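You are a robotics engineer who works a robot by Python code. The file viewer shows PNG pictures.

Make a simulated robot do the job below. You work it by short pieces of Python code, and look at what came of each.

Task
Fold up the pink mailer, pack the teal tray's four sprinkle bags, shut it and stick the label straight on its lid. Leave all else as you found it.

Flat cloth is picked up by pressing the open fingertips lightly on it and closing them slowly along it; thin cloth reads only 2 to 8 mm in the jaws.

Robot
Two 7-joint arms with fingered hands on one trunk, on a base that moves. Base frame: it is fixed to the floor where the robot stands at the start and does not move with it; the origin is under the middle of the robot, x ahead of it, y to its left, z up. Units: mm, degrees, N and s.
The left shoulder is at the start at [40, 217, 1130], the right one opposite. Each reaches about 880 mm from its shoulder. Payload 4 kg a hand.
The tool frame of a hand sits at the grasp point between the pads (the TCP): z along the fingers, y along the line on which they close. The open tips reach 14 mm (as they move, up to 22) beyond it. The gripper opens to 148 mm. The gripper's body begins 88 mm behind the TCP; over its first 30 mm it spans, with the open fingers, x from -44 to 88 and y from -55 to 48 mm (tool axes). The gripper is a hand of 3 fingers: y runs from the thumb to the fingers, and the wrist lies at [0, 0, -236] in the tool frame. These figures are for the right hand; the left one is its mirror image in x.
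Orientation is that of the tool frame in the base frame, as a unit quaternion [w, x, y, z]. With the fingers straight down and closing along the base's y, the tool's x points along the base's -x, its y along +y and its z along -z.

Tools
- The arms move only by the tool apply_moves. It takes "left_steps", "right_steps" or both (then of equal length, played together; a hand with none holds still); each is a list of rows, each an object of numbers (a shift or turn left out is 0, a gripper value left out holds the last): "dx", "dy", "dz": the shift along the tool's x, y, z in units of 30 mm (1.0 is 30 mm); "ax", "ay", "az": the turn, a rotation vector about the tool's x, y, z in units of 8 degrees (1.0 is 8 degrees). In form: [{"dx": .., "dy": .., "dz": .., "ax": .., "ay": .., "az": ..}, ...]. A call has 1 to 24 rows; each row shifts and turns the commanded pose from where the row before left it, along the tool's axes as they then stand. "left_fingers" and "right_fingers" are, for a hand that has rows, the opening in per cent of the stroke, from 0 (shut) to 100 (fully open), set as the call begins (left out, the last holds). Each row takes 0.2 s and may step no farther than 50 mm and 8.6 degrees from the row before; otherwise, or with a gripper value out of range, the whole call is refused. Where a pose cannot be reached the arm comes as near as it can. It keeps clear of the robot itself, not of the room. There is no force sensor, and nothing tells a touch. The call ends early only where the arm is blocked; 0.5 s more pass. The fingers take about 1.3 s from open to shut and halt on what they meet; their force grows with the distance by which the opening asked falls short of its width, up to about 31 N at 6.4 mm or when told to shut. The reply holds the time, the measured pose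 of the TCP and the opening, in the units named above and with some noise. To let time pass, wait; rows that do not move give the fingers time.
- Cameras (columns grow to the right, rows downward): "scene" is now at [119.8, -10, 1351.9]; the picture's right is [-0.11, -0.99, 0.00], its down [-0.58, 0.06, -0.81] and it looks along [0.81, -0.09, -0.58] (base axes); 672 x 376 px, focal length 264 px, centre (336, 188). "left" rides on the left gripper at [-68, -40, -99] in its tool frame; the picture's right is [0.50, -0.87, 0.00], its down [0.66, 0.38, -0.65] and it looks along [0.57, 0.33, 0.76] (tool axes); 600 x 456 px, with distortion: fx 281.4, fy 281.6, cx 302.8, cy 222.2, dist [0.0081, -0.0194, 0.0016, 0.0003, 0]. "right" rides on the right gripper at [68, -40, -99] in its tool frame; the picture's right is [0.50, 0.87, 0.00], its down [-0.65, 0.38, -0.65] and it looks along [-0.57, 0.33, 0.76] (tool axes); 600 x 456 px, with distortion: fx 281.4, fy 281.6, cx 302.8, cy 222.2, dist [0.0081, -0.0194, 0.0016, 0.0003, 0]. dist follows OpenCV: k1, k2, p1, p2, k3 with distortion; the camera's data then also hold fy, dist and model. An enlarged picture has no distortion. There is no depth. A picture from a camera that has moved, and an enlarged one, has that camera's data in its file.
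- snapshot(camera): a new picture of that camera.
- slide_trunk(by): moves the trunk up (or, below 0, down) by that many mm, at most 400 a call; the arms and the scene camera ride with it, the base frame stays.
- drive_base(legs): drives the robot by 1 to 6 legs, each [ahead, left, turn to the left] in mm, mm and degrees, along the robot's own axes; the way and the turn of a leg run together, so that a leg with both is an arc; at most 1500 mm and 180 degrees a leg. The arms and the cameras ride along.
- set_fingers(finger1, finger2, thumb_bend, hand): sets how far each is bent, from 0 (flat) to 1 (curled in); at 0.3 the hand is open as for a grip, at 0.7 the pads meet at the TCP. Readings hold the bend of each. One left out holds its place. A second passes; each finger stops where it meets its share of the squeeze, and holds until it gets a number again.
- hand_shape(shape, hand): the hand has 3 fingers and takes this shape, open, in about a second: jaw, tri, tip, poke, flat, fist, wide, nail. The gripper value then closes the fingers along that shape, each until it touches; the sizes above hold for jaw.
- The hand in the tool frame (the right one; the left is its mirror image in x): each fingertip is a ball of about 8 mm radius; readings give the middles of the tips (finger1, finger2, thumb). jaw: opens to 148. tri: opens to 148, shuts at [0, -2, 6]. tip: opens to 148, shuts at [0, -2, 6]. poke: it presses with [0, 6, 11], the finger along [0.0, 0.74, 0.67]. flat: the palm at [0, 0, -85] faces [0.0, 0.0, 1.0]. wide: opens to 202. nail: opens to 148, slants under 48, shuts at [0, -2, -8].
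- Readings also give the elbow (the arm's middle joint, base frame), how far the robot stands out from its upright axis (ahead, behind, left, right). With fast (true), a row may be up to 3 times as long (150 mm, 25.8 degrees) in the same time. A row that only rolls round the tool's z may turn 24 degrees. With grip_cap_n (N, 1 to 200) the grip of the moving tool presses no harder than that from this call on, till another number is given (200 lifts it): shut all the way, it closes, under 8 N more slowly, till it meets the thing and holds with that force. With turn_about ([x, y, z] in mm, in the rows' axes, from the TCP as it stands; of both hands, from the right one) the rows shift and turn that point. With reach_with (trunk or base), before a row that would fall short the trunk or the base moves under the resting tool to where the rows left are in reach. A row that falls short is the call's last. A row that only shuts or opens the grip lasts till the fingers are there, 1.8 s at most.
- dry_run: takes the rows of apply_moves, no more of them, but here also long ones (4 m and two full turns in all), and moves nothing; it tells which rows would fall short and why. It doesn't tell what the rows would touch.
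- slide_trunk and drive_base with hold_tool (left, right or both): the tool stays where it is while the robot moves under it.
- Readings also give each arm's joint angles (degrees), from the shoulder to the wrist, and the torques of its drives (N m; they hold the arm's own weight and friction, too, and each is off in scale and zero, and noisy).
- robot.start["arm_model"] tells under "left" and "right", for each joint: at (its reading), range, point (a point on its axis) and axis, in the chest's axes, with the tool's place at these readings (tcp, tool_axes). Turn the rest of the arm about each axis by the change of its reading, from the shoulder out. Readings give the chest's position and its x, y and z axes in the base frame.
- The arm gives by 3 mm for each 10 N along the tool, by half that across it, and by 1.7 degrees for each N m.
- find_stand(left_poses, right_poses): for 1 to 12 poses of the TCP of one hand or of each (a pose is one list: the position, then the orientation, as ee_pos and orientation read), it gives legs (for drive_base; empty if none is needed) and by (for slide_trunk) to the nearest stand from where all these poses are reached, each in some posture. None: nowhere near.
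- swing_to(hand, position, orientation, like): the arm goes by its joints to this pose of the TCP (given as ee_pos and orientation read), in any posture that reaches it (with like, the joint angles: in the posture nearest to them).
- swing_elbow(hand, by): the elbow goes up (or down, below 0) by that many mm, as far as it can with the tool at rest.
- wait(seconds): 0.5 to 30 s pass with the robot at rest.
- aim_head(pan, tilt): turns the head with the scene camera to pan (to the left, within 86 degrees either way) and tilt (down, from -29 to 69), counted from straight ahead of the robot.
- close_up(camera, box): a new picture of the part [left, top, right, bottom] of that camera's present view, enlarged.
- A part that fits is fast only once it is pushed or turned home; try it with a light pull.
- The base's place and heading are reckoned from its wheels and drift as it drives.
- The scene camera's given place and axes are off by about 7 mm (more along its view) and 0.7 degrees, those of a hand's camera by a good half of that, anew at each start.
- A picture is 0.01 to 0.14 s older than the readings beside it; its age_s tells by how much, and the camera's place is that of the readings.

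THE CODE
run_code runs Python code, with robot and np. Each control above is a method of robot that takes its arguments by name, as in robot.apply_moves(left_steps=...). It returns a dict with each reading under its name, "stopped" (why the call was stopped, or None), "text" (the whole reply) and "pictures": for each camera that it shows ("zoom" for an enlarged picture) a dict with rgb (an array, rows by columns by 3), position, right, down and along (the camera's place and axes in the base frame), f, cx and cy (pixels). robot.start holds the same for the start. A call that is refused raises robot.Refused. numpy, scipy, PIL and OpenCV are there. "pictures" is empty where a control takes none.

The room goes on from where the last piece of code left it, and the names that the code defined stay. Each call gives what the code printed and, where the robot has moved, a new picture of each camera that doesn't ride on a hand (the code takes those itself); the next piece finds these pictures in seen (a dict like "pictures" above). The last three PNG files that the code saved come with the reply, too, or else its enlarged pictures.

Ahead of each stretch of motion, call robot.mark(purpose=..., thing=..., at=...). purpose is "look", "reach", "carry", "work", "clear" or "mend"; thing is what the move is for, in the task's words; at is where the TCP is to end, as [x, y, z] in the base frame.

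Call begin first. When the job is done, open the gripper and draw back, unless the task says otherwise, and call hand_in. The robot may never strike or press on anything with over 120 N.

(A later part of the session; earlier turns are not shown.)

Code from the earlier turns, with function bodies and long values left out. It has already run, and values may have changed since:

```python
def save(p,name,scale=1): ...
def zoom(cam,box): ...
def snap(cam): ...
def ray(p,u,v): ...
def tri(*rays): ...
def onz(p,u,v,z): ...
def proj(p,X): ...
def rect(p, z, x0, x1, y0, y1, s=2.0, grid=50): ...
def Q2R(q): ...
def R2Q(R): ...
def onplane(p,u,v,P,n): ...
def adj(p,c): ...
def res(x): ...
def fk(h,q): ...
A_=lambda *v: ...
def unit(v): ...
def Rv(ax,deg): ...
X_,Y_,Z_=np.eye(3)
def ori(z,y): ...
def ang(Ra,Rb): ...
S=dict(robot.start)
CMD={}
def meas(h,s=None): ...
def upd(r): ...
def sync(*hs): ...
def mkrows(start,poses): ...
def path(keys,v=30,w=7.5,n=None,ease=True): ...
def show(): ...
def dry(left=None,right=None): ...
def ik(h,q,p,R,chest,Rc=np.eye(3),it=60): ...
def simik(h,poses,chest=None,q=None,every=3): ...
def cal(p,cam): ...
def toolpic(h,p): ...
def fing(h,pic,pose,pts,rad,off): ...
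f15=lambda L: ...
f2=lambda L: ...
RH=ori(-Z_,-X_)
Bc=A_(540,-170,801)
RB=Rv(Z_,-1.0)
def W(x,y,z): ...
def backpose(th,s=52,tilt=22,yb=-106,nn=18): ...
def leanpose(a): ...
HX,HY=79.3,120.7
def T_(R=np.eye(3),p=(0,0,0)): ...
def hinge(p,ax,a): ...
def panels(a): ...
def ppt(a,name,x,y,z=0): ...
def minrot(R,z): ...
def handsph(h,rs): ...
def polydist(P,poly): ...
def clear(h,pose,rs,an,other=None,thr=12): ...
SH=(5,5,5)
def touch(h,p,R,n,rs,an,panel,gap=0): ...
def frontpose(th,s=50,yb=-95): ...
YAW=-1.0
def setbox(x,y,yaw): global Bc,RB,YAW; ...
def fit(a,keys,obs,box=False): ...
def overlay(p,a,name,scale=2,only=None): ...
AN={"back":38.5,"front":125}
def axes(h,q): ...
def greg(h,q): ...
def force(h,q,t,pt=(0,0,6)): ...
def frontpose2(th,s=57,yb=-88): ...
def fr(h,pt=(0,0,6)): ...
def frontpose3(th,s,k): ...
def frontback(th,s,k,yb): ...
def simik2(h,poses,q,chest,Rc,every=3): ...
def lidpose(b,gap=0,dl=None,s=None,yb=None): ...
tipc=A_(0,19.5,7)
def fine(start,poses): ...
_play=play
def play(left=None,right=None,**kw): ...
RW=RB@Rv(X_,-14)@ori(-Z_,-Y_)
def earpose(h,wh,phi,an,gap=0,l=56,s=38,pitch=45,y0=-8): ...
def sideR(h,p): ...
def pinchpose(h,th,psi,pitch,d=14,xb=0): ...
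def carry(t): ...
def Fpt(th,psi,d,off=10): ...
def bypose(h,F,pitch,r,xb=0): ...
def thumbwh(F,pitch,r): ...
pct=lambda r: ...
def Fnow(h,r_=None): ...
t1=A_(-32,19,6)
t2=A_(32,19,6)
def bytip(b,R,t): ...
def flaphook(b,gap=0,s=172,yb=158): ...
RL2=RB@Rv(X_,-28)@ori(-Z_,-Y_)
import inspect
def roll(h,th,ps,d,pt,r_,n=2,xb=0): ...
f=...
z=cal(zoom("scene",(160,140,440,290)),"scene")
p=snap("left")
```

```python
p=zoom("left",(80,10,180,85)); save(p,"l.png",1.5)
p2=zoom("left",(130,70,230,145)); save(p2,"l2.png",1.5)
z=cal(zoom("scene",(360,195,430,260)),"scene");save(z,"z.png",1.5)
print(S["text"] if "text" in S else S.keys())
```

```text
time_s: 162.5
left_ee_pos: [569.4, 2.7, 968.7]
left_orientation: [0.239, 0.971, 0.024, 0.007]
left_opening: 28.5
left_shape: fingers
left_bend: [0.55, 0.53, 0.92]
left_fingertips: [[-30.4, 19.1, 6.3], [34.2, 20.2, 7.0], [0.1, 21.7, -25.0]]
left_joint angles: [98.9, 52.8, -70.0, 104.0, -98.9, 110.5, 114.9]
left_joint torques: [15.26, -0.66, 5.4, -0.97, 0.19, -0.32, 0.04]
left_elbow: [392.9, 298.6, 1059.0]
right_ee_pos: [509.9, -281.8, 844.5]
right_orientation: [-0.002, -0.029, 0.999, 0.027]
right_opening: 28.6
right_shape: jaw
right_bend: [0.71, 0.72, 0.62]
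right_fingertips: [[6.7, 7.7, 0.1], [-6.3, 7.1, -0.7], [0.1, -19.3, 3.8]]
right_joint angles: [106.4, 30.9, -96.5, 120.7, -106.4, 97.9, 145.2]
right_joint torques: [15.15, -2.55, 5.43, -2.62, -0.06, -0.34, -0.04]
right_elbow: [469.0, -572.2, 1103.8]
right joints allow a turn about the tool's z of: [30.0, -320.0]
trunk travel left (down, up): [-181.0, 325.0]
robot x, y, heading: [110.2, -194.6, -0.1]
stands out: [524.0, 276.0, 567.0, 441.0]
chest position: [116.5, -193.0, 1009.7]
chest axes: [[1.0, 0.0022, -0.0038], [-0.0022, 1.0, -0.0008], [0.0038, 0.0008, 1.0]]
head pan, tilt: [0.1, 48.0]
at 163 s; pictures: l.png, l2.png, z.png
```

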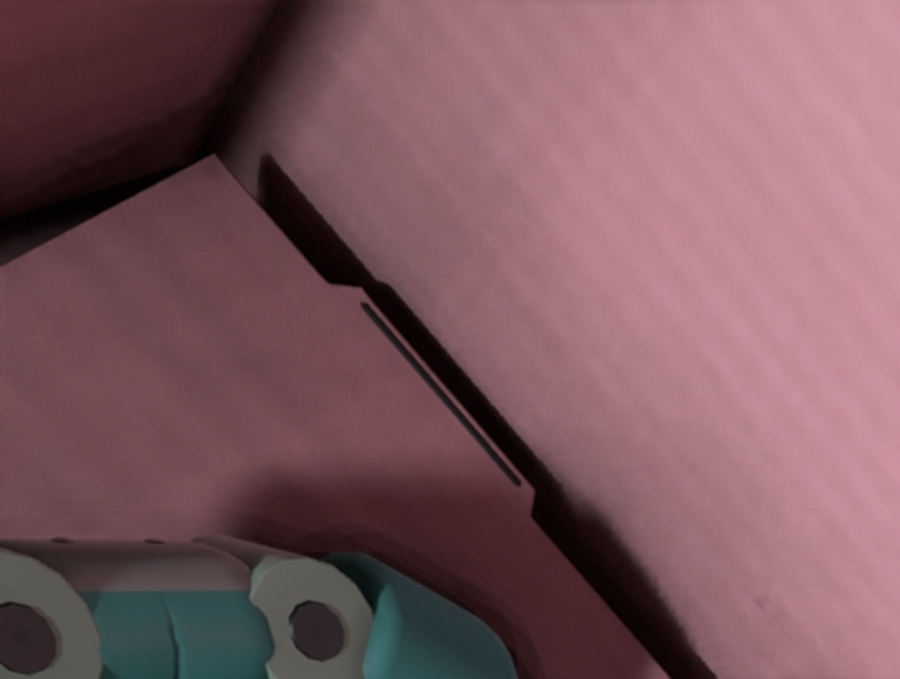

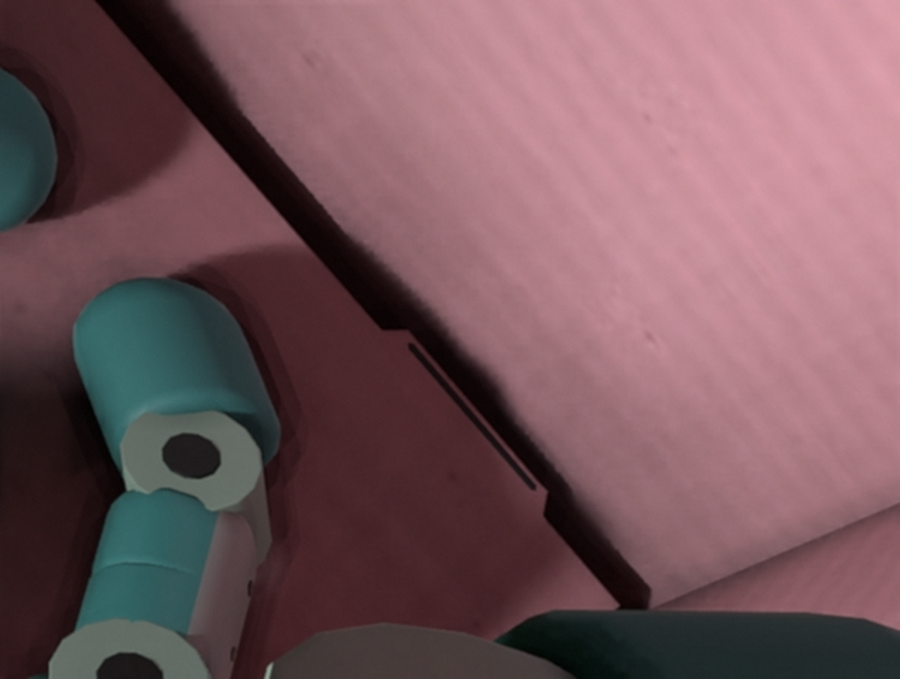

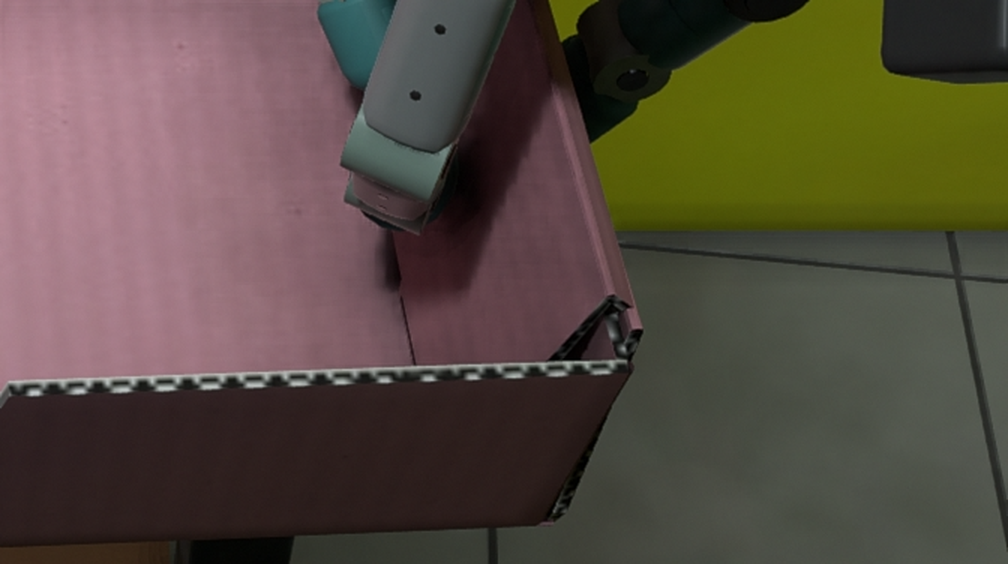

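```python
P,R=CMD["right"]
po=(P+A_(0,-2,1.5),sideR("right",90))
r=play(right=[po,po,po],rf=0,quiet=True)
show();print(fr("right",(0,0,6)),Fnow("right"),S["right_fingertips"])
p=zoom("left",(40,0,240,150)); save(p,"l.png",1.5)
z=cal(zoom("scene",(360,195,430,260)),"scene");save(z,"z.png",1.5)
z=cal(zoom("scene",(160,140,440,290)),"scene");overlay(z,AN,"z2.png",2)
```

```text
left at [569.5   2.  969.1] err [-2.6  2.4  0.9] rot err 0.4 open 28.4 q [ 99.  53. -70. 104. -99. 110. 115.]
right at [ 509.8 -283.8  843.3] err [-2.9  0.9 -0.7] rot err 0.2 open 23.2 q [ 108.   29.  -98.  120. -107.  100.  145.]
[-0.2  1.2  1.2] [array([18.9, 42.6, -3.2]), array([ 0.2, 39.4, -2.9])] [[6.2, 5.5, -0.6], [-5.6, 6.0, 0.1], [0.0, -13.0, 2.8]]
at 165 s; pictures: scene, l.png, z.png, z2.png
```

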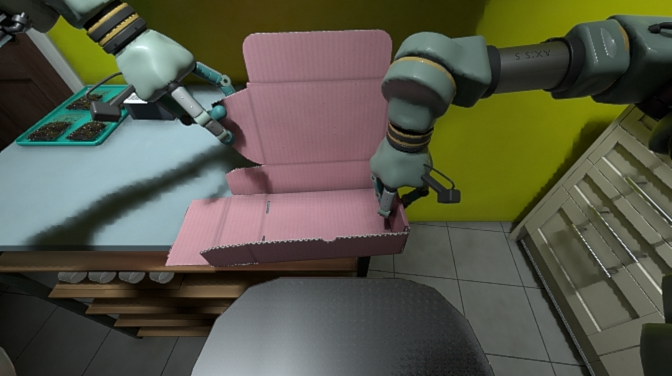

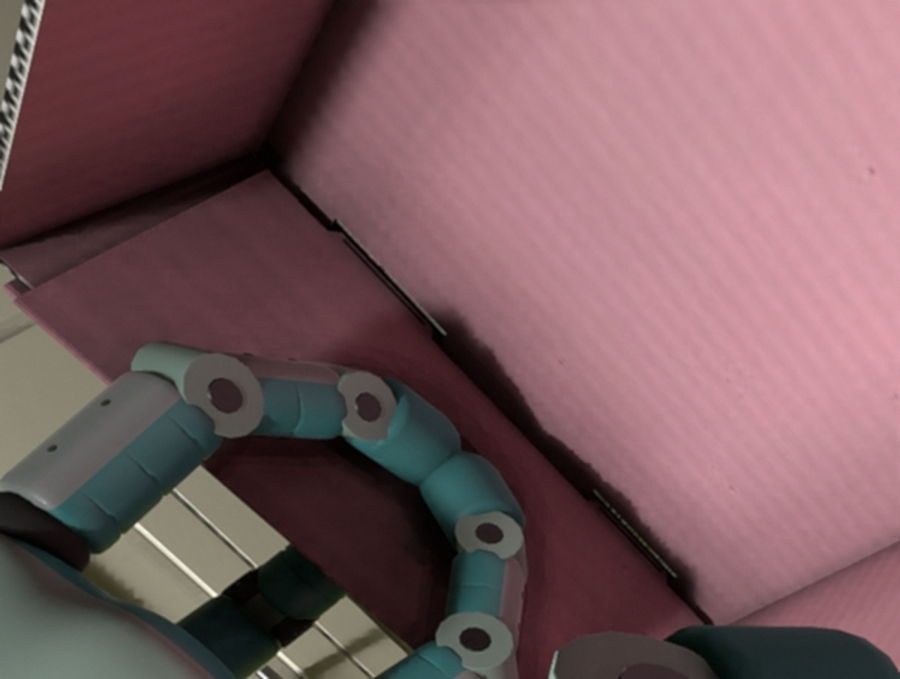

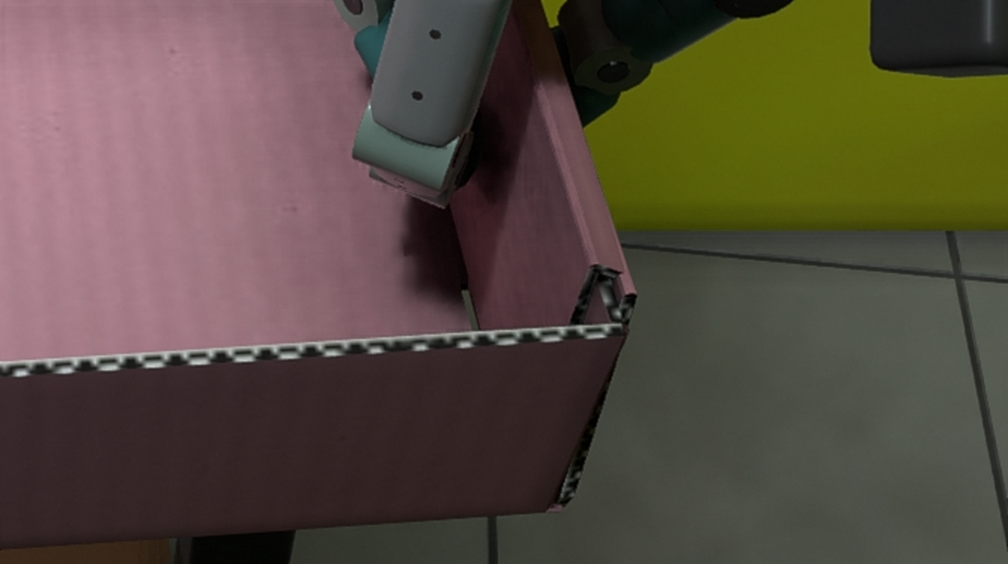

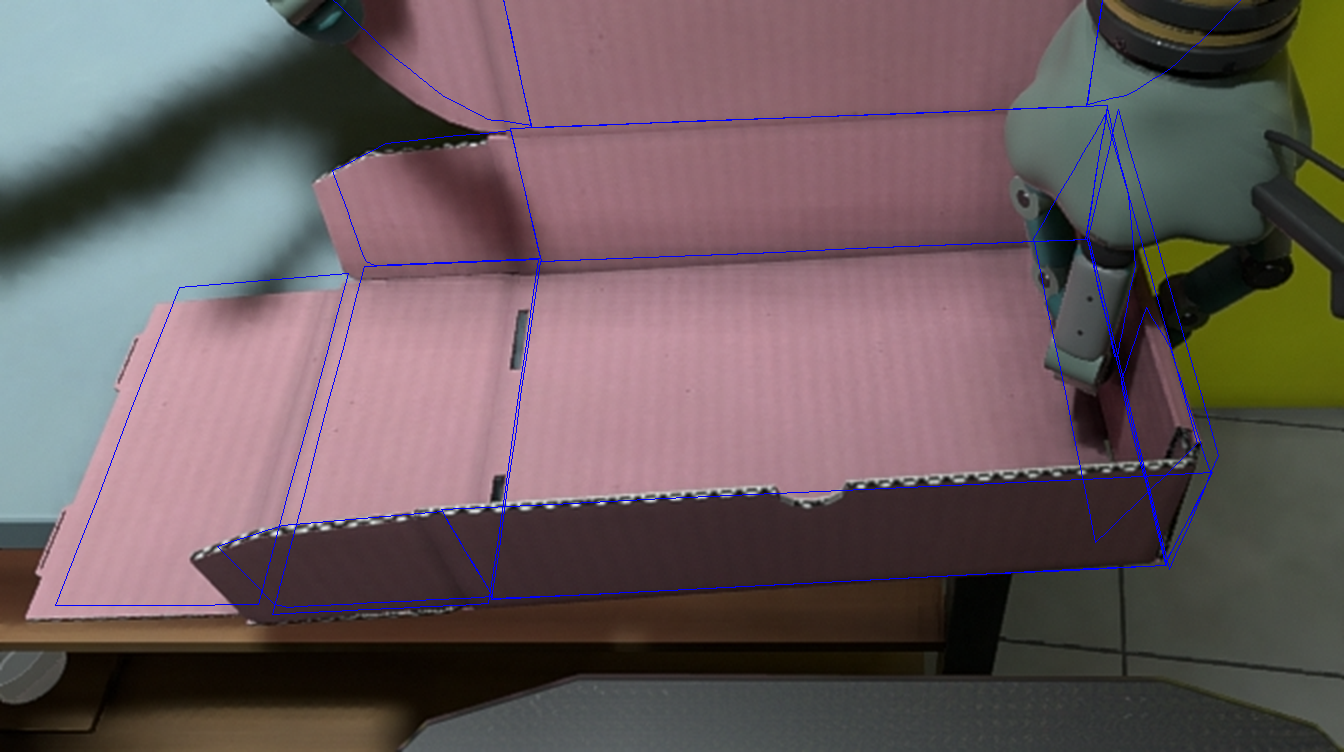

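```python
p=zoom("left",(80,20,160,80)); p["rgb"]=np.clip((p["rgb"]/255.)**0.6*255,0,255).astype(np.uint8);save(p,"l.png",1.5)
p2=zoom("left",(145,85,225,145)); p2["rgb"]=np.clip((p2["rgb"]/255.)**0.6*255,0,255).astype(np.uint8);save(p2,"l2.png",1.5)
p=snap("right"); p["rgb"]=np.clip((p["rgb"]/255.)**0.6*255,0,255).astype(np.uint8);save(p,"r.png",1.5)
```

```text
at 165 s; pictures: l.png, l2.png, r.png
```

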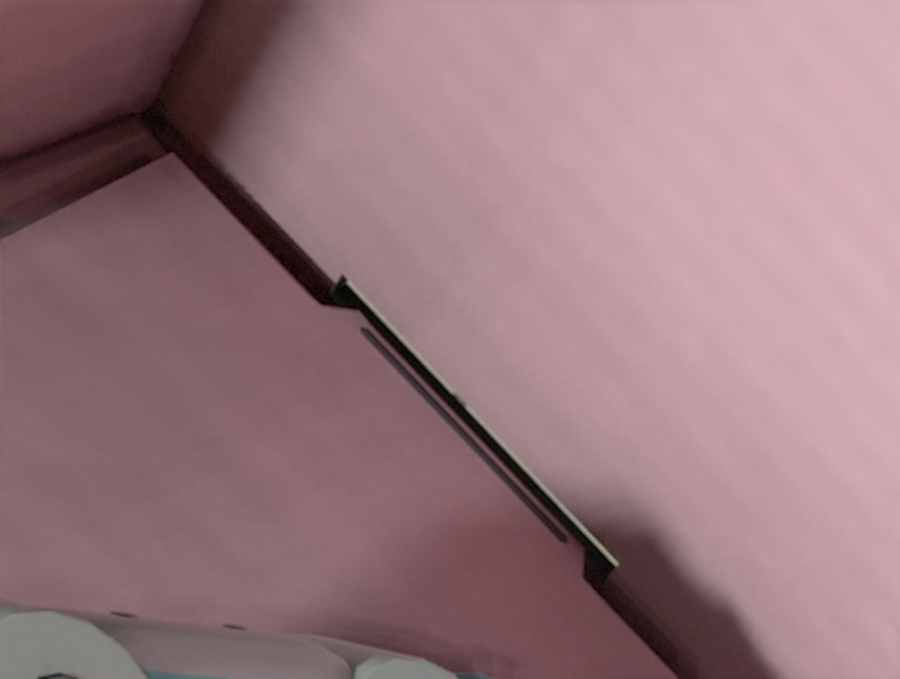

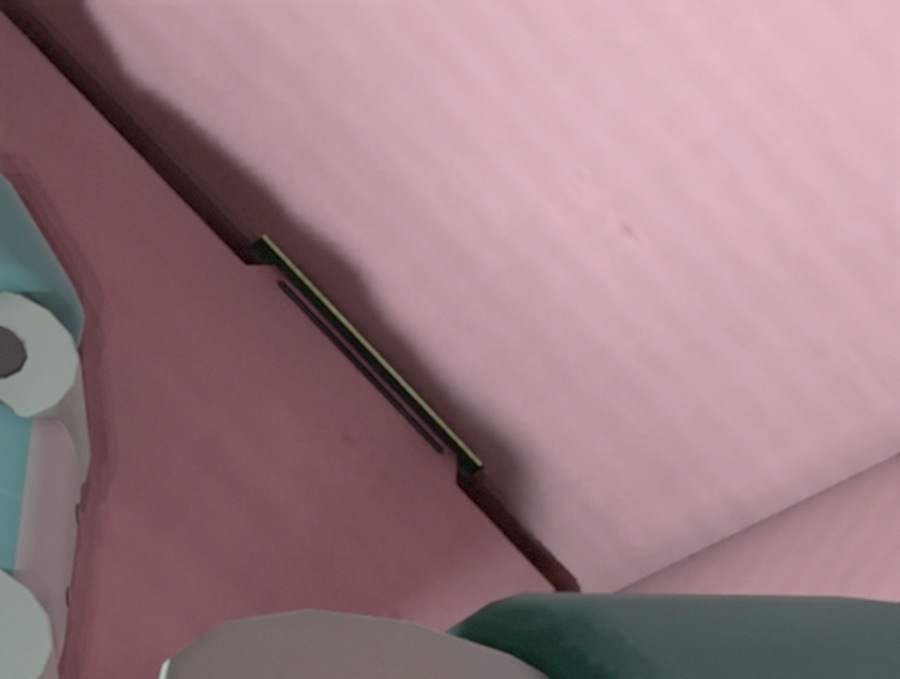

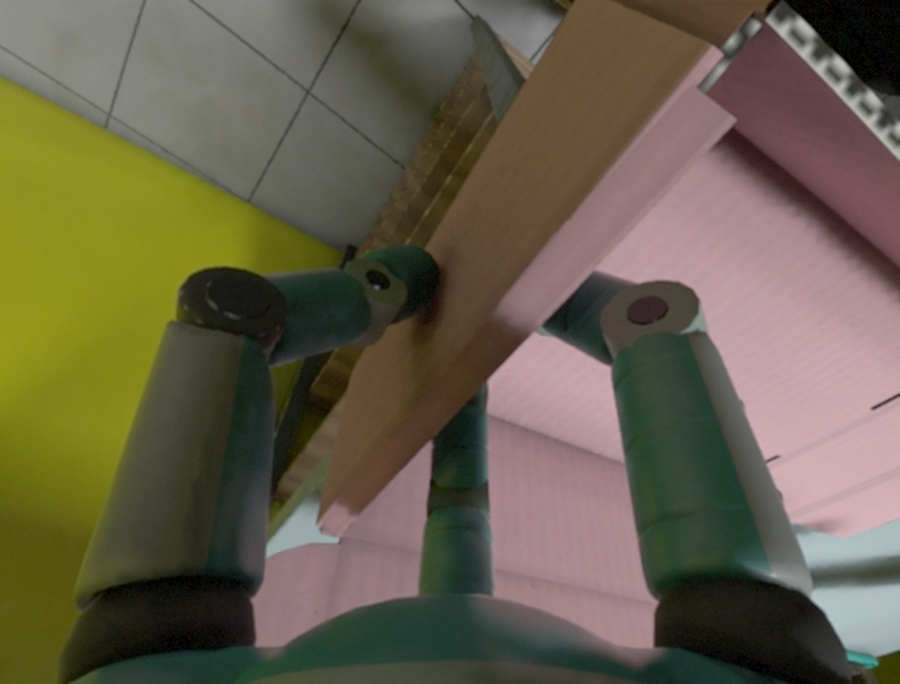

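```python
zz=cal(zoom("scene",(160,140,440,290)),"scene")
obs=[(zz,2,n,x,y,u,v) for n,x,y,u,v in [("iL",-73.5,274.5,26,617),("iL",73.5,274.5,158,305),("base",HX,HY,527,274),("base",-HX,-HY,1160,563),("front",-HX-73.5,-120,1196,461),("front",-HX-73.5,0,812,486),("back",HX+73,120,492,139)]]
AN.update(oR=90,iR=180)
fit(AN,["back","front"],obs,box=True)
overlay(zz,AN,"z.png",2)
print(Fnow("right"))
nm,C,rad=handsph("left",SH)
for a,b,c in zip(nm,C,rad): print(a,b,c)
print(tipc,t1,t2,RW,RH)
```

```text
{'back': 85.4, 'front': 88.5} [ 503.6 -169.8  801. ] 4.3 [ 9.   6.8 -0.1 -5.5 -4.3 -4.  -6.1  4.3 -1.4  1.1  3.2 -0.9 -1.7 -0.4]
[array([13.1, 42.6, -2.5]), array([-5.7, 39.4, -2.5])]
f1p [-30.3  17.5 -83.8] 10.5
f1p [-31.2  18.  -74.7] 10.5
f1p [-32.   18.5 -65.5] 10.5
f1p [-32.9  19.  -56.3] 10.5
f1p [-33.8  19.5 -47.2] 10.5
f1K [-34.6  20.  -38. ] 11.5
f1m [-31.2  18.  -31.8] 8.5
f1m [-27.7  16.  -25.6] 8.5
f1m [-24.2  14.  -19.4] 8.5
f1m [-20.8  12.  -13.2] 8.5
f1m [-17.3  10.   -7. ] 8.5
f1d [-13.3   7.7  -2.5] 10.0
f1d [-9.2  5.3  2. ] 10.0
f1T [-5.2  3.   6.5] 10.0
f2p [ 30.3  17.5 -83.8] 10.5
f2p [ 31.2  18.  -74.7] 10.5
f2p [ 32.   18.5 -65.5] 10.5
f2p [ 32.9  19.  -56.3] 10.5
f2p [ 33.8  19.5 -47.2] 10.5
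f2K [ 34.6  20.  -38. ] 11.5
f2m [ 31.2  18.  -31.8] 8.5
f2m [ 27.7  16.  -25.6] 8.5
f2m [ 24.2  14.  -19.4] 8.5
f2m [ 20.8  12.  -13.2] 8.5
f2m [17.3 10.  -7. ] 8.5
f2d [13.3  7.7 -2.5] 10.0
f2d [9.2 5.3 2. ] 10.0
f2T [5.2 3.  6.5] 10.0
thp [  0.  -35.  -83.8] 10.5
thp [  0.  -36.  -74.7] 10.5
thp [  0.  -37.  -65.5] 10.5
thp [  0.  -38.  -56.3] 10.5
thp [  0.  -39.  -47.2] 10.5
thK [  0. -40. -38.] 11.5
thm [  0.  -36.  -31.8] 8.5
thm [  0.  -32.  -25.6] 8.5
thm [  0.  -28.  -19.4] 8.5
thm [  0.  -24.  -13.2] 8.5
thm [  0. -20.  -7.] 8.5
thd [  0.  -15.3  -2.5] 10.0
thd [  0.  -10.7   2. ] 10.0
thT [ 0.  -6.   6.5] 10.0
palm [  25.1   14.5 -103. ] 19.0
palm [  25.1   14.5 -122. ] 19.0
palm [   0.   29. -103.] 19.0
palm [   0.   29. -122.] 19.0
palm [ -25.1   14.5 -103. ] 19.0
palm [ -25.1   14.5 -122. ] 19.0
palm [ -25.1  -14.5 -103. ] 19.0
palm [ -25.1  -14.5 -122. ] 19.0
palm [  -0.  -29. -103.] 19.0
palm [  -0.  -29. -122.] 19.0
palm [  25.1  -14.5 -103. ] 19.0
palm [  25.1  -14.5 -122. ] 19.0
wrist [   0.    0. -140.] 42.0
wrist [   0.    0. -170.] 38.0
wrist [   0.    0. -200.] 42.0
wrist [   0.    0. -236.] 55.0
cam [ -73.  -43. -105.] 19.0
cam [ -52.  -30. -110.] 9.0
[ 0.  19.5  7. ] [-32.  19.   6.] [32. 19.  6.] [[ 1.   0.1  0. ]
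 [ 0.1 -1.  -0.2]
 [ 0.   0.2 -1. ]] [[ 0. -1. -0.]
 [-1.  0. -0.]
 [ 0.  0. -1.]]
at 165 s; pictures: z.png
```

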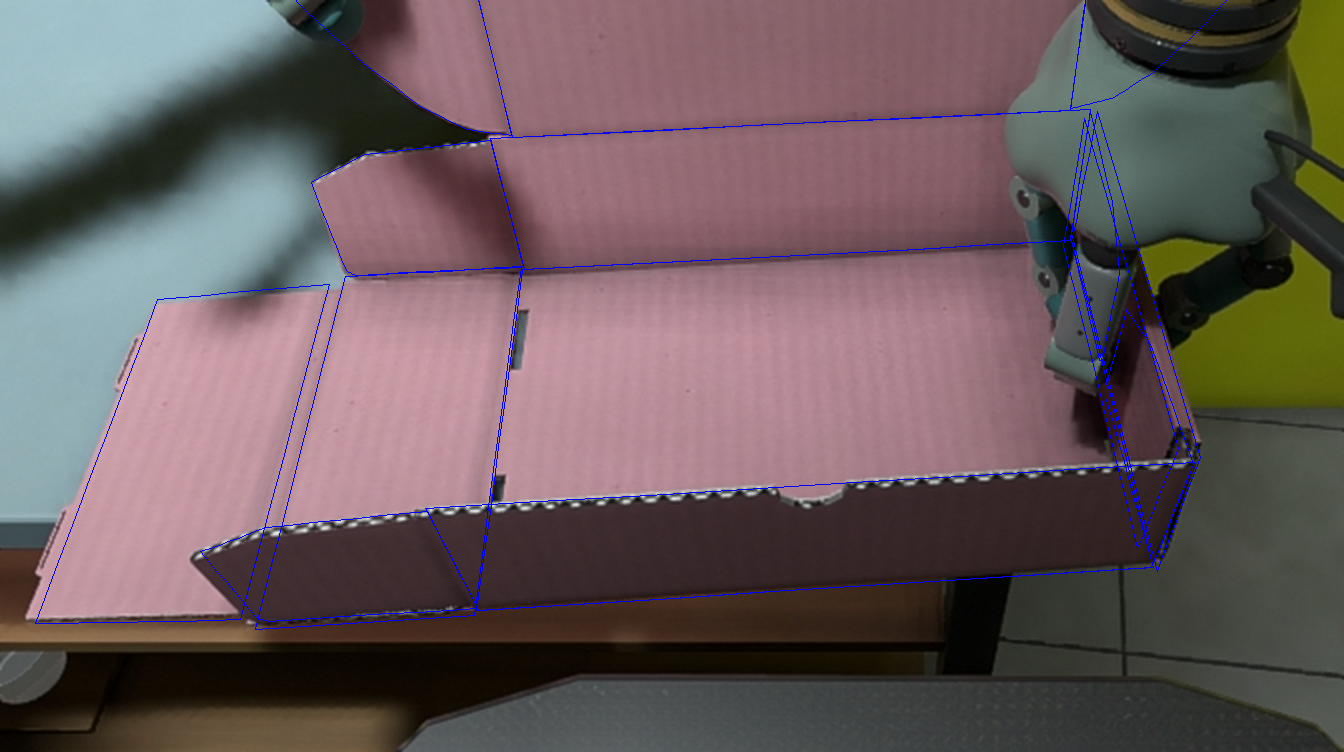

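```python
old=(Bc.copy(),RB.copy(),YAW)
gR=(RB.T@(CMD["right"][0]-Bc),RB.T@CMD["right"][1]);print(gR)
gM=(RB.T@(meas("right")[0]-Bc),RB.T@meas("right")[1])
setbox(545,-115,0)
tgtR=(W(*gR[0]),RB@gR[1]);mR=(W(*gM[0]),RB@gM[1])
n2,C2,r2=handsph("right",(8,8,13));P2=C2@mR[1].T+mR[0]
nm,C,rad=handsph("left",SH)
res=[]
for xb in (-66,-60,-54):
  for yaw in range(0,91,10):
    for pt in range(20,81,10):
      for ro in range(-180,180,30):
        z=A_(np.sin(np.radians(yaw))*np.cos(np.radians(pt)),-np.cos(np.radians(yaw))*np.cos(np.radians(pt)),-np.sin(np.radians(pt)))
        R=ori(z,Z_)@Rv(Z_,ro)
        Cw=C@R.T
        ti=[13,27,41];k=ti[np.argmin(Cw[ti,2])]
        P=W(xb,-121.5+5,79+8)-Cw[k]
        Pw=Cw+P
        d=(np.linalg.norm(Pw[:,None]-P2[None],axis=-1)-rad[:,None]-r2[None]).min()
        # lowest other sphere near front wall top
        q=Pw-Bc;m=(np.abs(q[:,0]+80)<rad+2)&(q[:,1]>-130);m[k]=False
        fw=(q[m,2]-rad[m]-74).min() if m.any() else 50
        res.append((min(d,20),d,fw,xb,yaw,pt,ro,nm[k]))
res=[r for r in res if r[1]>8 and r[2]>4]
res.sort(key=lambda r:(-r[5],-r[1]))
for r in res[:40]: print(np.round(r[1:7],0),r[7])
setbox(old[0][0],old[0][1],old[2])
```

```text
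(array([   0.5, -115.3,   43. ]), array([[-1.,  0.,  0.],
       [ 0.,  1.,  0.],
       [ 0.,  0., -1.]]))
[   9.    4.  -66.   90.   40. -180.] f2T
[  9.   4. -66.  90.  40. -60.] thT
[  8.   4. -60.  60.  40.  60.] thT
[   8.    4.  -66.   80.   40. -180.] f2T
[  8.   4. -66.  80.  40. -60.] thT
at 165 s; pictures: none, as the robot has not moved
```

```python
setbox(545,-115,0)
res=[]
for rs in (SH,(25,25,25),(45,45,45),(38,38,-21)):
 nm,C,rad=handsph("left",rs)
 for xb in (-66,-58):
  for yaw in range(0,91,10):
    for pt in range(20,81,10):
      for ro in range(-180,180,15):
        z=A_(np.sin(np.radians(yaw))*np.cos(np.radians(pt)),-np.cos(np.radians(yaw))*np.cos(np.radians(pt)),-np.sin(np.radians(pt)))
        R=ori(z,Z_)@Rv(Z_,ro)
        Cw=C@R.T
        for k in (13,27,41):
          if rs==SH and Cw[k,2]>Cw[[13,27,41],2].min()+.1: continue
          P=W(xb,-121.5+5,79+8)-Cw[k]
          Pw=Cw+P
          d=(np.linalg.norm(Pw[:,None]-P2[None],axis=-1)-rad[:,None]-r2[None]).min()
          if d<4: continue
          q=Pw-Bc;m=np.ones(len(q),bool);m[k-2:k+1]=False
          dz=np.maximum(q[:,2]-74,0)
          fw=(np.hypot(np.hypot(q[:,0]+81,dz),np.maximum(-123-q[:,1],0))-rad).min()
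          rw=(np.hypot(np.hypot(q[:,1]+119,np.maximum(q[:,2]-76,0)),np.maximum(-80-q[:,0],0))-rad-4)[m].min()
          if fw>4 and rw>2: res.append((d,fw,rw,xb,yaw,pt,ro,rs,nm[k]))
setbox(old[0][0],old[0][1],old[2])
for rs in (SH,(25,25,25),(45,45,45),(38,38,-21)):
    rr=[r for r in res if r[7]==rs];print(rs,len(rr))
    rr.sort(key=lambda r:-(min(r[0],15)+r[5]/4))
    for r in rr[:14]: print("  ",np.round(r[:7],0),r[8])
```

```text
(5, 5, 5) 24
   [  9.   6.   3. -66.  90.  40.  60.] f1T
   [   9.    6.    3.  -66.   90.   40. -180.] f2T
   [  9.   6.   3. -66.  90.  40. -60.] thT
   [  6.   8.   3. -66.  90.  50.  60.] f1T
   [  6.   8.   3. -66.  90.  50. -60.] thT
   [   6.    8.    3.  -66.   90.   50. -180.] f2T
   [   8.    6.    3.  -66.   80.   40. -180.] f2T
   [  8.   6.   3. -66.  80.  40.  60.] f1T
   [  8.   6.   3. -66.  80.  40. -60.] thT
   [  6.   7.   3. -66.  80.  50.  60.] f1T
   [  6.   7.   3. -66.  80.  50. -60.] thT
   [   6.    7.    3.  -66.   80.   50. -180.] f2T
   [  5.   7.   2. -66.  70.  50.  60.] f1T
   [  5.   7.   2. -66.  70.  50. -60.] thT
(25, 25, 25) 297
   [ 13.  10.  11. -66.  90.  60. -90.] f1T
   [ 13.  10.  11. -66.  90.  60.  30.] f2T
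   [ 13.  10.  11. -66.  90.  60. 150.] thT
   [ 15.   6.  12. -66.  80.  50. -75.] f1T
   [ 15.   6.  12. -66.  80.  50.  45.] f2T
   [ 15.   6.  12. -66.  80.  50. 165.] thT
   [  15.    9.    7.  -66.   90.   50. -105.] f1T
   [ 15.   9.   7. -66.  90.  50. -90.] f1T
   [ 15.   8.  10. -66.  90.  50. -75.] f1T
   [ 15.   9.   7. -66.  90.  50.  15.] f2T
   [ 15.   9.   7. -66.  90.  50.  30.] f2T
   [ 15.   8.  10. -66.  90.  50.  45.] f2T
   [ 15.   9.   7. -66.  90.  50. 135.] thT
   [ 15.   9.   7. -66.  90.  50. 150.] thT
(45, 45, 45) 1980
   [ 14.  10.  17. -66.  90.  80. 105.] thT
   [ 14.  10.  17. -66.  90.  80. -15.] f2T
   [ 13.  10.  17. -66.  80.  80.  90.] thT
   [ 13.  10.  17. -66.  80.  80. -30.] f2T
   [ 15.  10.  16. -66.  60.  70. -60.] f2T
   [ 15.  10.  16. -66.  60.  70.  60.] thT
   [ 15.  10.  17. -66.  90.  70. -30.] f2T
   [ 15.  10.  17. -66.  90.  70.  90.] thT
   [ 12.  10.  17. -66.  60.  80.  75.] thT
   [ 12.  10.  17. -66.  60.  80. -45.] f2T
   [ 12.  10.  17. -66.  70.  80.  90.] thT
   [ 12.  10.  17. -66.  70.  80. -30.] f2T
   [  14.   10.   18.  -66.   90.   70. -105.] f1T
   [ 14.  10.  18. -66.  90.  70.  15.] f2T
(38, 38, -21) 1016
   [ 15.  10.  18. -66.  20.  60.  75.] f2T
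   [ 15.  10.  19. -66.  90.  60. -75.] f1T
   [ 15.  10.  19. -66.  90.  60.  45.] f2T
   [ 15.  10.  19. -66.  80.  60.  45.] f2T
   [ 15.  10.  19. -66.  80.  60. -75.] f1T
   [ 15.  10.  18. -66.  70.  60.  45.] f2T
   [ 15.  10.  18. -66.  70.  60. -75.] f1T
   [ 15.  10.  18. -66.  50.  60.  60.] f2T
   [  15.   10.   18.  -66.   90.   60. -105.] f1T
   [ 15.  10.  19. -66.  90.  60.  30.] f2T
   [ 15.  10.  19. -66.  90.  60. -90.] f1T
   [ 15.  10.  18. -66.  40.  60.  60.] f2T
   [ 14.  10.  18. -66.  30.  60.  75.] f2T
   [ 14.  10.  19. -66.  80.  60.  30.] f2T
at 165 s; pictures: none, as the robot has not moved
```

```python
setbox(545,-115,0)
res=[]
for rs in ((38,38,-21),(45,45,45),(55,55,55),(50,50,-21)):
 nm,C,rad=handsph("left",rs)
 for xb in (-66,-60):
  for yaw in range(0,91,10):
    for pt in range(60,86,5):
      for ro in range(-90,91,10):
        z=A_(np.sin(np.radians(yaw))*np.cos(np.radians(pt)),-np.cos(np.radians(yaw))*np.cos(np.radians(pt)),-np.sin(np.radians(pt)))
        R=ori(z,Z_)@Rv(Z_,ro)
        Cw=C@R.T;k=27
        P=W(xb,-121.5+5,79+8)-Cw[k]
        Pw=Cw+P
        d=(np.linalg.norm(Pw[:,None]-P2[None],axis=-1)-rad[:,None]-r2[None]).min()
        if d<11: continue
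        q=Pw-Bc;m=np.ones(len(q),bool);m[k-2:k+1]=False
        dz=np.maximum(q[:,2]-74,0)
        fw=(np.hypot(np.hypot(q[:,0]+81,dz),np.maximum(-123-q[:,1],0))-rad).min()
        rw=(np.hypot(np.hypot(q[:,1]+119,np.maximum(q[:,2]-76,0)),np.maximum(-80-q[:,0],0))-rad-4)[m].min()
        if fw>8 and rw>6: res.append((ang(R,RL2),d,fw,rw,xb,yaw,pt,ro,rs,P,R))
setbox(old[0][0],old[0][1],old[2])
for rs in ((38,38,-21),(45,45,45),(55,55,55),(50,50,-21)):
    rr=[r for r in res if r[8]==rs];print(rs,len(rr))
    rr.sort(key=lambda r:r[0])
    for r in rr[:6]: print("  ",np.round(r[:8],0),r[9])
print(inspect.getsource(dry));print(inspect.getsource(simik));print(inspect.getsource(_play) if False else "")
```

```text
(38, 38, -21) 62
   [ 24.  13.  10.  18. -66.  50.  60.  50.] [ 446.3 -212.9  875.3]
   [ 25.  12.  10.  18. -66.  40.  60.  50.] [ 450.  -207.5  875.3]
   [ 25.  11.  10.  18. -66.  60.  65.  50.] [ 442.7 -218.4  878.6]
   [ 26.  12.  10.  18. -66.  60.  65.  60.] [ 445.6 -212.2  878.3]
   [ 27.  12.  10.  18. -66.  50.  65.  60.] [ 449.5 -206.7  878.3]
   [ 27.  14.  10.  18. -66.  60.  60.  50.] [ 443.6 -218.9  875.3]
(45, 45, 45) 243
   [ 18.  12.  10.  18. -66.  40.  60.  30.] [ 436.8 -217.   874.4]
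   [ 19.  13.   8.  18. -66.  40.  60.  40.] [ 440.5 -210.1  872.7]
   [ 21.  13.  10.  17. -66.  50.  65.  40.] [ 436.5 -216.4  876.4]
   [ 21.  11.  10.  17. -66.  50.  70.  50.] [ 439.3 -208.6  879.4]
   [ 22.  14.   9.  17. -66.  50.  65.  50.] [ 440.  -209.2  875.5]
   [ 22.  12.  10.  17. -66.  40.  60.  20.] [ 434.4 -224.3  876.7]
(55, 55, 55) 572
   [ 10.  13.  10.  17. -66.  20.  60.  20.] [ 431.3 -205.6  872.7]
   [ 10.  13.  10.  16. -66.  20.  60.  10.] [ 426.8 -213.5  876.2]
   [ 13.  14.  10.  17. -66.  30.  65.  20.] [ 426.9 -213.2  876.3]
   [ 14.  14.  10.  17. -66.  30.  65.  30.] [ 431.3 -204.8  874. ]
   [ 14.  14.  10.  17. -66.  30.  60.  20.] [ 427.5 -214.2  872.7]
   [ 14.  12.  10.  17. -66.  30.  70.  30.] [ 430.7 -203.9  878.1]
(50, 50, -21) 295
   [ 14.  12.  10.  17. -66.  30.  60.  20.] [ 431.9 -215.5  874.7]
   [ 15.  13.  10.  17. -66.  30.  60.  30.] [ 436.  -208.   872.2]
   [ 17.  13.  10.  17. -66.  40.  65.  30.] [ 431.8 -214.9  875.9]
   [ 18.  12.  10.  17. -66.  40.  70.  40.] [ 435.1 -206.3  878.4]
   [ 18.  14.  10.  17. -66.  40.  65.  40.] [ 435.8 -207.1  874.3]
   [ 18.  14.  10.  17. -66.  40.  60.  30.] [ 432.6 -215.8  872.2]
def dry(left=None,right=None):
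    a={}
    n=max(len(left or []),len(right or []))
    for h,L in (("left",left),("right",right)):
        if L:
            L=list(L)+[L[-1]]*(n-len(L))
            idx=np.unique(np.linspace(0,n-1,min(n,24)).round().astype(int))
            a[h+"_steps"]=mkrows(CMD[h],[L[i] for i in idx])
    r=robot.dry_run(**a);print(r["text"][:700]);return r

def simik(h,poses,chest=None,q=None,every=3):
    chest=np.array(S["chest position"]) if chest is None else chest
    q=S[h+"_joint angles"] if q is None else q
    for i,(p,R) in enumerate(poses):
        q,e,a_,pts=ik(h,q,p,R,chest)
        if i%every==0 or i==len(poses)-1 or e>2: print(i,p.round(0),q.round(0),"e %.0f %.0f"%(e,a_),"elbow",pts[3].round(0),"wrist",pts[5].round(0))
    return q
at 165 s; pictures: none, as the robot has not moved
```

```python
def RO(h,yaw,pt,ro=0):
    sg=1 if h=="left" else -1
    z=A_(np.sin(np.radians(yaw))*np.cos(np.radians(pt)),-sg*np.cos(np.radians(yaw))*np.cos(np.radians(pt)),-np.sin(np.radians(pt)))
    return RB@ori(z,Z_)@Rv(Z_,sg*ro)
setbox(545,-115,0)
RP=RO("left",45,70,42);rP=48;tf2=A_(rP*np.sqrt(3)/2,rP/2,6)
def pressL(hh,w=5.5,xb=-65): return W(xb,-121.5+w,hh)-RP@tf2,RP
tgtR=(W(*gR[0])+A_(0,0,-1.5),RB@gR[1])
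K0=CMD["left"];R0=CMD["right"]
KL=[K0,(K0[0]+A_(2,42,0),K0[1]),(K0[0]+A_(-55,45,0),K0[1]),(A_(455,-80,950),RP),pressL(125),pressL(100)]
pl=path(KL,v=32)
n=len(pl);k0=3
pr=[R0]*k0+path([R0,tgtR],n=n-k0-3)+[tgtR]*3
print(n)
for i,(a,b) in enumerate(zip(pl,pr)):
    Rb=b[1]@gR[1].T;c=b[0]-Rb@gR[0]
    setbox(c[0],c[1],np.degrees(np.arctan2(Rb[1,0],Rb[0,0])))
    an=dict(AN);an["back"]=85 if i<2 else 82
    print(i,a[0],clear("left",a,(48,48,48),an,other=("right",b,(8,8,13))))
setbox(545,-115,0)
dry(pl,pr)
simik("left",pl);simik("right",pr,every=6);
```

```text
14
0 [573.6  20.7 968.2] 
1 [573.5  42.  968.2] 
2 [541.7  44.2 968.2] dL:1(f2T)
3 [511.7  43.8 968. ] 
4 [493.6  28.1 966. ] 
5 [478.3  -1.3 962.1] 
6 [465.9 -36.9 957. ] 
7 [456.9 -71.3 951.6] 
8 [ 450.8 -103.2  946.4] 
9 [ 445.3 -141.7  941. ] hand:34(f2d/palm)
10 [ 441.  -178.4  934.3] hand:10(f2m/palm)
11 [ 438.3 -203.8  924.8] hand:9(f2d/palm)
12 [ 437.7 -209.7  908.6] hand:12(f2K/palm)
13 [ 437.7 -209.7  891. ] hand:12(f2K/palm)
every row is in reach
left fingertips at the last pose, as now bent (base frame): [[408.0, -231.0, 882.0], [471.0, -227.0, 896.0], [431.0, -224.0, 919.0]]
right fingertips at the last pose, as now bent (base frame): [[537.0, -225.0, 843.0], [548.0, -225.0, 843.0], [543.0, -244.0, 841.0]]
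0 [574.  21. 968.] [ 99.  55. -71. 101. -99. 111. 110.] e 0 0 elbow [ 384.  304. 1057.] wrist [ 569.  131. 1176.]
3 [512.  44. 968.] [ 99.  63. -68. 114. -96. 111. 114.] e 0 0 elbow [ 338.  337. 1051.] wrist [ 504.  151. 1178.]
6 [466. -37. 957.] [ 102.   52.  -66.  134. -104.  109.  145.] e 0 0 elbow [ 391.  295. 1077.] wrist [ 423.   36. 1177.]
9 [ 445. -142.  941.] [ 103.   28.  -67.  138. -116.  113.  168.] e 0 0 elbow [ 476.  173. 1099.] wrist [ 388.  -85. 1163.]
12 [ 438. -210.  909.] [  95.   14.  -67.  135. -131.  122.  172.] e 0 0 elbow [ 512.   83. 1058.] wrist [ 381. -153. 1130.]
13 [ 438. -210.  891.] [  93.   14.  -68.  137. -134.  123.  172.] e 0 0 elbow [ 514.   82. 1040.] wrist [ 381. -153. 1113.]
0 [ 513. -285.  844.] [ 107.   29.  -99.  119. -107.  100.  144.] e 0 0 elbow [ 474. -560. 1107.] wrist [ 513. -285. 1080.]
6 [ 529. -258.  843.] [ 106.   24.  -98.  113. -107.  100.  145.] e 0 0 elbow [ 486. -532. 1106.] wrist [ 529. -258. 1079.]
12 [ 546. -230.  843.] [ 106.   20.  -98.  107. -107.  100.  146.] e 0 0 elbow [ 495. -504. 1104.] wrist [ 545. -230. 1078.]
13 [ 546. -230.  843.] [ 106.   20.  -98.  107. -107.  100.  146.] e 0 0 elbow [ 495. -504. 1104.] wrist [ 545. -230. 1078.]
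at 165 s; pictures: scene
```

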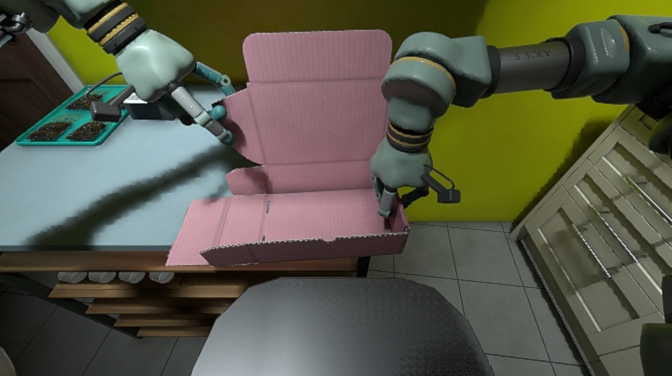

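```python
BX=(555,-70,0)
setbox(*BX)
RP=RO("left",32,66,28);rP=52;tf2=A_(rP*np.sqrt(3)/2,rP/2,6)
tgtR=(W(*gR[0])+A_(0,0,-1.5),RB@gR[1])
KL=[K0,(K0[0]+A_(2,48,0),K0[1]),(K0[0]+A_(-55,56,0),K0[1]),(A_(460,-50,945),RP),pressL(120),pressL(99)]
pl=path(KL,v=28)
n=len(pl);k0=3
pr=[R0]*k0+path([R0,tgtR],n=n-k0-3)+[tgtR]*3
print(n)
for i,(a,b) in enumerate(zip(pl,pr)):
    Rb=b[1]@gR[1].T;c=b[0]-Rb@gR[0]
    setbox(c[0],c[1],np.degrees(np.arctan2(Rb[1,0],Rb[0,0])))
    an=dict(AN);an["back"]=85 if i<2 else 82
    print(i,a[0],clear("left",a,(rP,)*3,an,other=("right",b,(8,8,13))))
setbox(*BX)
print(clear("left",pressL(85),(rP,)*3,an,other=("right",b,(8,8,13))))
dry(pl,pr)
simik("left",pl);simik("right",pr,every=6);
```

```text
15
0 [573.4  17.5 968.2] 
1 [574.1  44.  968.2] 
2 [563.4  51.6 968.2] dL:10(f2T)
3 [529.8  55.1 968.2] 
4 [508.5  53.3 967.7] 
5 [492.7  37.3 964.4] 
6 [479.2  11.1 959. ] 
7 [468.4 -19.  952.4] 
8 [460.7 -47.  945.8] 
9 [455.3 -74.6 939.9] 
10 [ 450.6 -107.4  934. ] hand:27(f2T/palm)
11 [ 446.8 -138.1  926.9] hand:8(f2d/palm)
12 [ 444.5 -159.3  917.4] hand:10(f2d/palm)
13 [ 444.  -164.4  902.4] hand:12(f2K/palm)
14 [ 444.  -164.4  887.5] iR:12(f2T) hand:12(f2K/palm)
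front:10(f2T) feR:3(f2T) oR:-1(f2T) iR:-2(f2T) hand:13(f2K/palm)
every row is in reach
left fingertips at the last pose, as now bent (base frame): [[414.0, -186.0, 882.0], [478.0, -181.0, 894.0], [438.0, -175.0, 918.0]]
right fingertips at the last pose, as now bent (base frame): [[547.0, -180.0, 843.0], [558.0, -180.0, 843.0], [553.0, -199.0, 841.0]]
0 [573.  18. 968.] [ 98.  54. -71. 101. -99. 111. 111.] e 0 0 elbow [ 386.  303. 1057.] wrist [ 568.  128. 1176.]
3 [530.  55. 968.] [ 99.  63. -70. 108. -96. 113. 109.] e 0 0 elbow [ 341.  335. 1052.] wrist [ 525.  166. 1176.]
6 [479.  11. 959.] [ 99.  63. -65. 128. -98. 106. 131.] e 0 0 elbow [ 341.  335. 1054.] wrist [ 449.  106. 1172.]
9 [455. -75. 940.] [  99.   47.  -65.  140. -108.  104.  158.] e 0 0 elbow [ 416.  272. 1069.] wrist [ 405.    7. 1155.]
12 [ 445. -159.  917.] [  95.   29.  -64.  140. -121.  110.  172.] e 0 0 elbow [ 485.  174. 1054.] wrist [ 394.  -78. 1133.]
14 [ 444. -164.  888.] [  90.   27.  -66.  142. -127.  112.  172.] e 0 0 elbow [ 490.  167. 1024.] wrist [ 393.  -83. 1103.]
0 [ 513. -285.  844.] [ 107.   29.  -99.  119. -107.  100.  144.] e 0 0 elbow [ 474. -560. 1107.] wrist [ 513. -285. 1080.]
6 [ 531. -241.  843.] [ 106.   22.  -98.  111. -107.  100.  145.] e 0 0 elbow [ 491. -516. 1106.] wrist [ 531. -241. 1079.]
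12 [ 556. -185.  843.] [ 105.   12.  -98.  100. -107.  100.  145.] e 0 0 elbow [ 505. -459. 1104.] wrist [ 555. -185. 1078.]
14 [ 556. -185.  843.] [ 105.   12.  -98.  100. -107.  100.  145.] e 0 0 elbow [ 505. -459. 1104.] wrist [ 555. -185. 1078.]
at 165 s; pictures: scene
```

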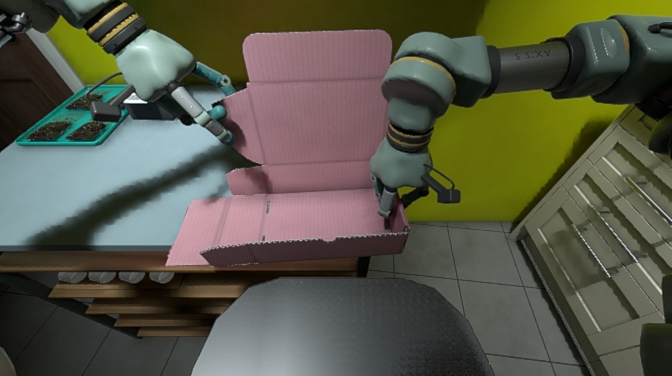

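```python
BX=(580,-70,0)
setbox(*BX)
tgtR=(W(*gR[0])+A_(0,0,-1.5),RB@gR[1])
an=dict(AN);an["back"]=82
for yaw,pt,ro,rP in [(32,66,28,52),(25,62,18,54),(20,60,15,55),(40,62,35,50),(30,60,25,50),(50,62,45,46),(15,65,12,60)]:
    RP=RO("left",yaw,pt,ro);tf2=A_(rP*np.sqrt(3)/2,rP/2,6)
    print(yaw,pt,ro,rP,clear("left",pressL(85),(rP,)*3,an,other=("right",tgtR,(8,8,13))))
    KL=[K0,(K0[0]+A_(2,48,0),K0[1]),(K0[0]+A_(-55,56,0),K0[1]),(A_(480,-50,945),RP),pressL(120),pressL(85)]
    pl=path(KL,v=28);q=S["left_joint angles"]
    for p_,R_ in pl: q,e,a_,pts=ik("left",q,p_,R_,np.array(S["chest position"]))
    print("   ",q.round(0),e)
```

```text
32 66 28 52 front:10(f2T) feR:3(f2T) oR:-1(f2T) iR:-2(f2T) hand:13(f2K/palm)
    [  90.   30.  -71.  138. -128.  106.  169.] 0.0016440902875539158
25 62 18 54 front:10(f2T) feR:3(f2T) oR:-0(f2T) iR:-2(f2T) hand:14(f2d/f1p)
    [  85.   32.  -67.  140. -128.  103.  172.] 0.0019080851279951276
20 60 15 55 front:10(f2T) feR:3(f2T) oR:-0(f2T) iR:-2(f2T) hand:14(f2m/f1p)
    [  85.   35.  -68.  140. -124.   97.  170.] 0.0017871052698761481
40 62 35 50 front:10(f2T) feR:3(f2T) oR:-0(f2T) iR:-2(f2T) hand:15(f2d/f1p)
    [  87.   29.  -70.  142. -137.  110.  171.] 0.002803218904479227
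30 60 25 50 front:10(f2T) feR:3(f2T) oR:-1(f2T) iR:-2(f2T) hand:14(f2K/palm)
    [  85.   32.  -68.  142. -132.  103.  171.] 0.0023319820698065124
50 62 45 46 front:10(f2T) feR:3(f2T) oR:-0(f2T) iR:-2(f2T) hand:15(f2T/f1K)
    [  90.   26.  -72.  143. -142.  116.  172.] 0.003361624319386975
15 65 12 60 front:10(f2T) feR:3(f2T) oR:-0(f2T) iR:-2(f2T) hand:14(f2d/f1p)
    [  88.   34.  -70.  136. -119.   99.  166.] 0.0013857423085111961
at 165 s; pictures: none, as the robot has not moved
```

```python
RP=RO("left",32,66,28);rP=52;tf2=A_(rP*np.sqrt(3)/2,rP/2,6)
KL=[K0,(K0[0]+A_(2,48,0),K0[1]),(K0[0]+A_(-50,56,0),K0[1]),(A_(478,-50,945),RP),pressL(118,w=7),pressL(99)]
pl=path(KL,v=28)
n=len(pl);k0=3
pr=[R0]*k0+path([R0,tgtR],n=n-k0-3)+[tgtR]*3
for i,(a,b) in enumerate(zip(pl,pr)):
    Rb=b[1]@gR[1].T;c=b[0]-Rb@gR[0]
    setbox(c[0],c[1],np.degrees(np.arctan2(Rb[1,0],Rb[0,0])))
    an=dict(AN);an["back"]=85 if i<2 else 82
    s=clear("left",a,(rP,)*3,an,other=("right",b,(8,8,13)))
    if s: print(i,s)
setbox(*BX)
robot.mark(purpose="carry",thing="pink mailer, onto the table to press its tabs home",at=list(tgtR[0]))
r=play(left=pl,right=pr,lf=pct(rP))
print(Fnow("right"),S["left_fingertips"])
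AN["back"]=84
z=cal(zoom("scene",(130,120,410,277)),"scene");overlay(z,AN,"z.png",2)
p=snap("left"); save(p,"l.png",1.5)
p=snap("right"); save(p,"r.png",1.5)
```

```text
2 dL:8(f2T)
9 hand:36(f2T/palm)
10 hand:13(f2d/palm)
11 hand:9(f2d/palm)
12 hand:12(f2K/palm)
13 iR:12(f2T) hand:12(f2K/palm)
left at [ 468.2 -163.5  889.6] err [-0.8  0.9  2.1] rot err 0.5 open 87.7 q [  96.   30.  -73.  138. -123.  103.  172.]
right at [ 579.2 -183.8  841. ] err [-1.3  1.5 -1.5] rot err 0.2 open 22.5 q [ 106.   12.  -98.   95. -106.  101.  141.]
[array([13.3, 40.3, -1.9]), array([-6.2, 37.1, -0.9])] [[-44.7, 26.3, 5.6], [45.3, 26.4, 6.0], [-0.2, -52.4, 5.2]]
at 169 s; pictures: scene, z.png, l.png, r.png
```

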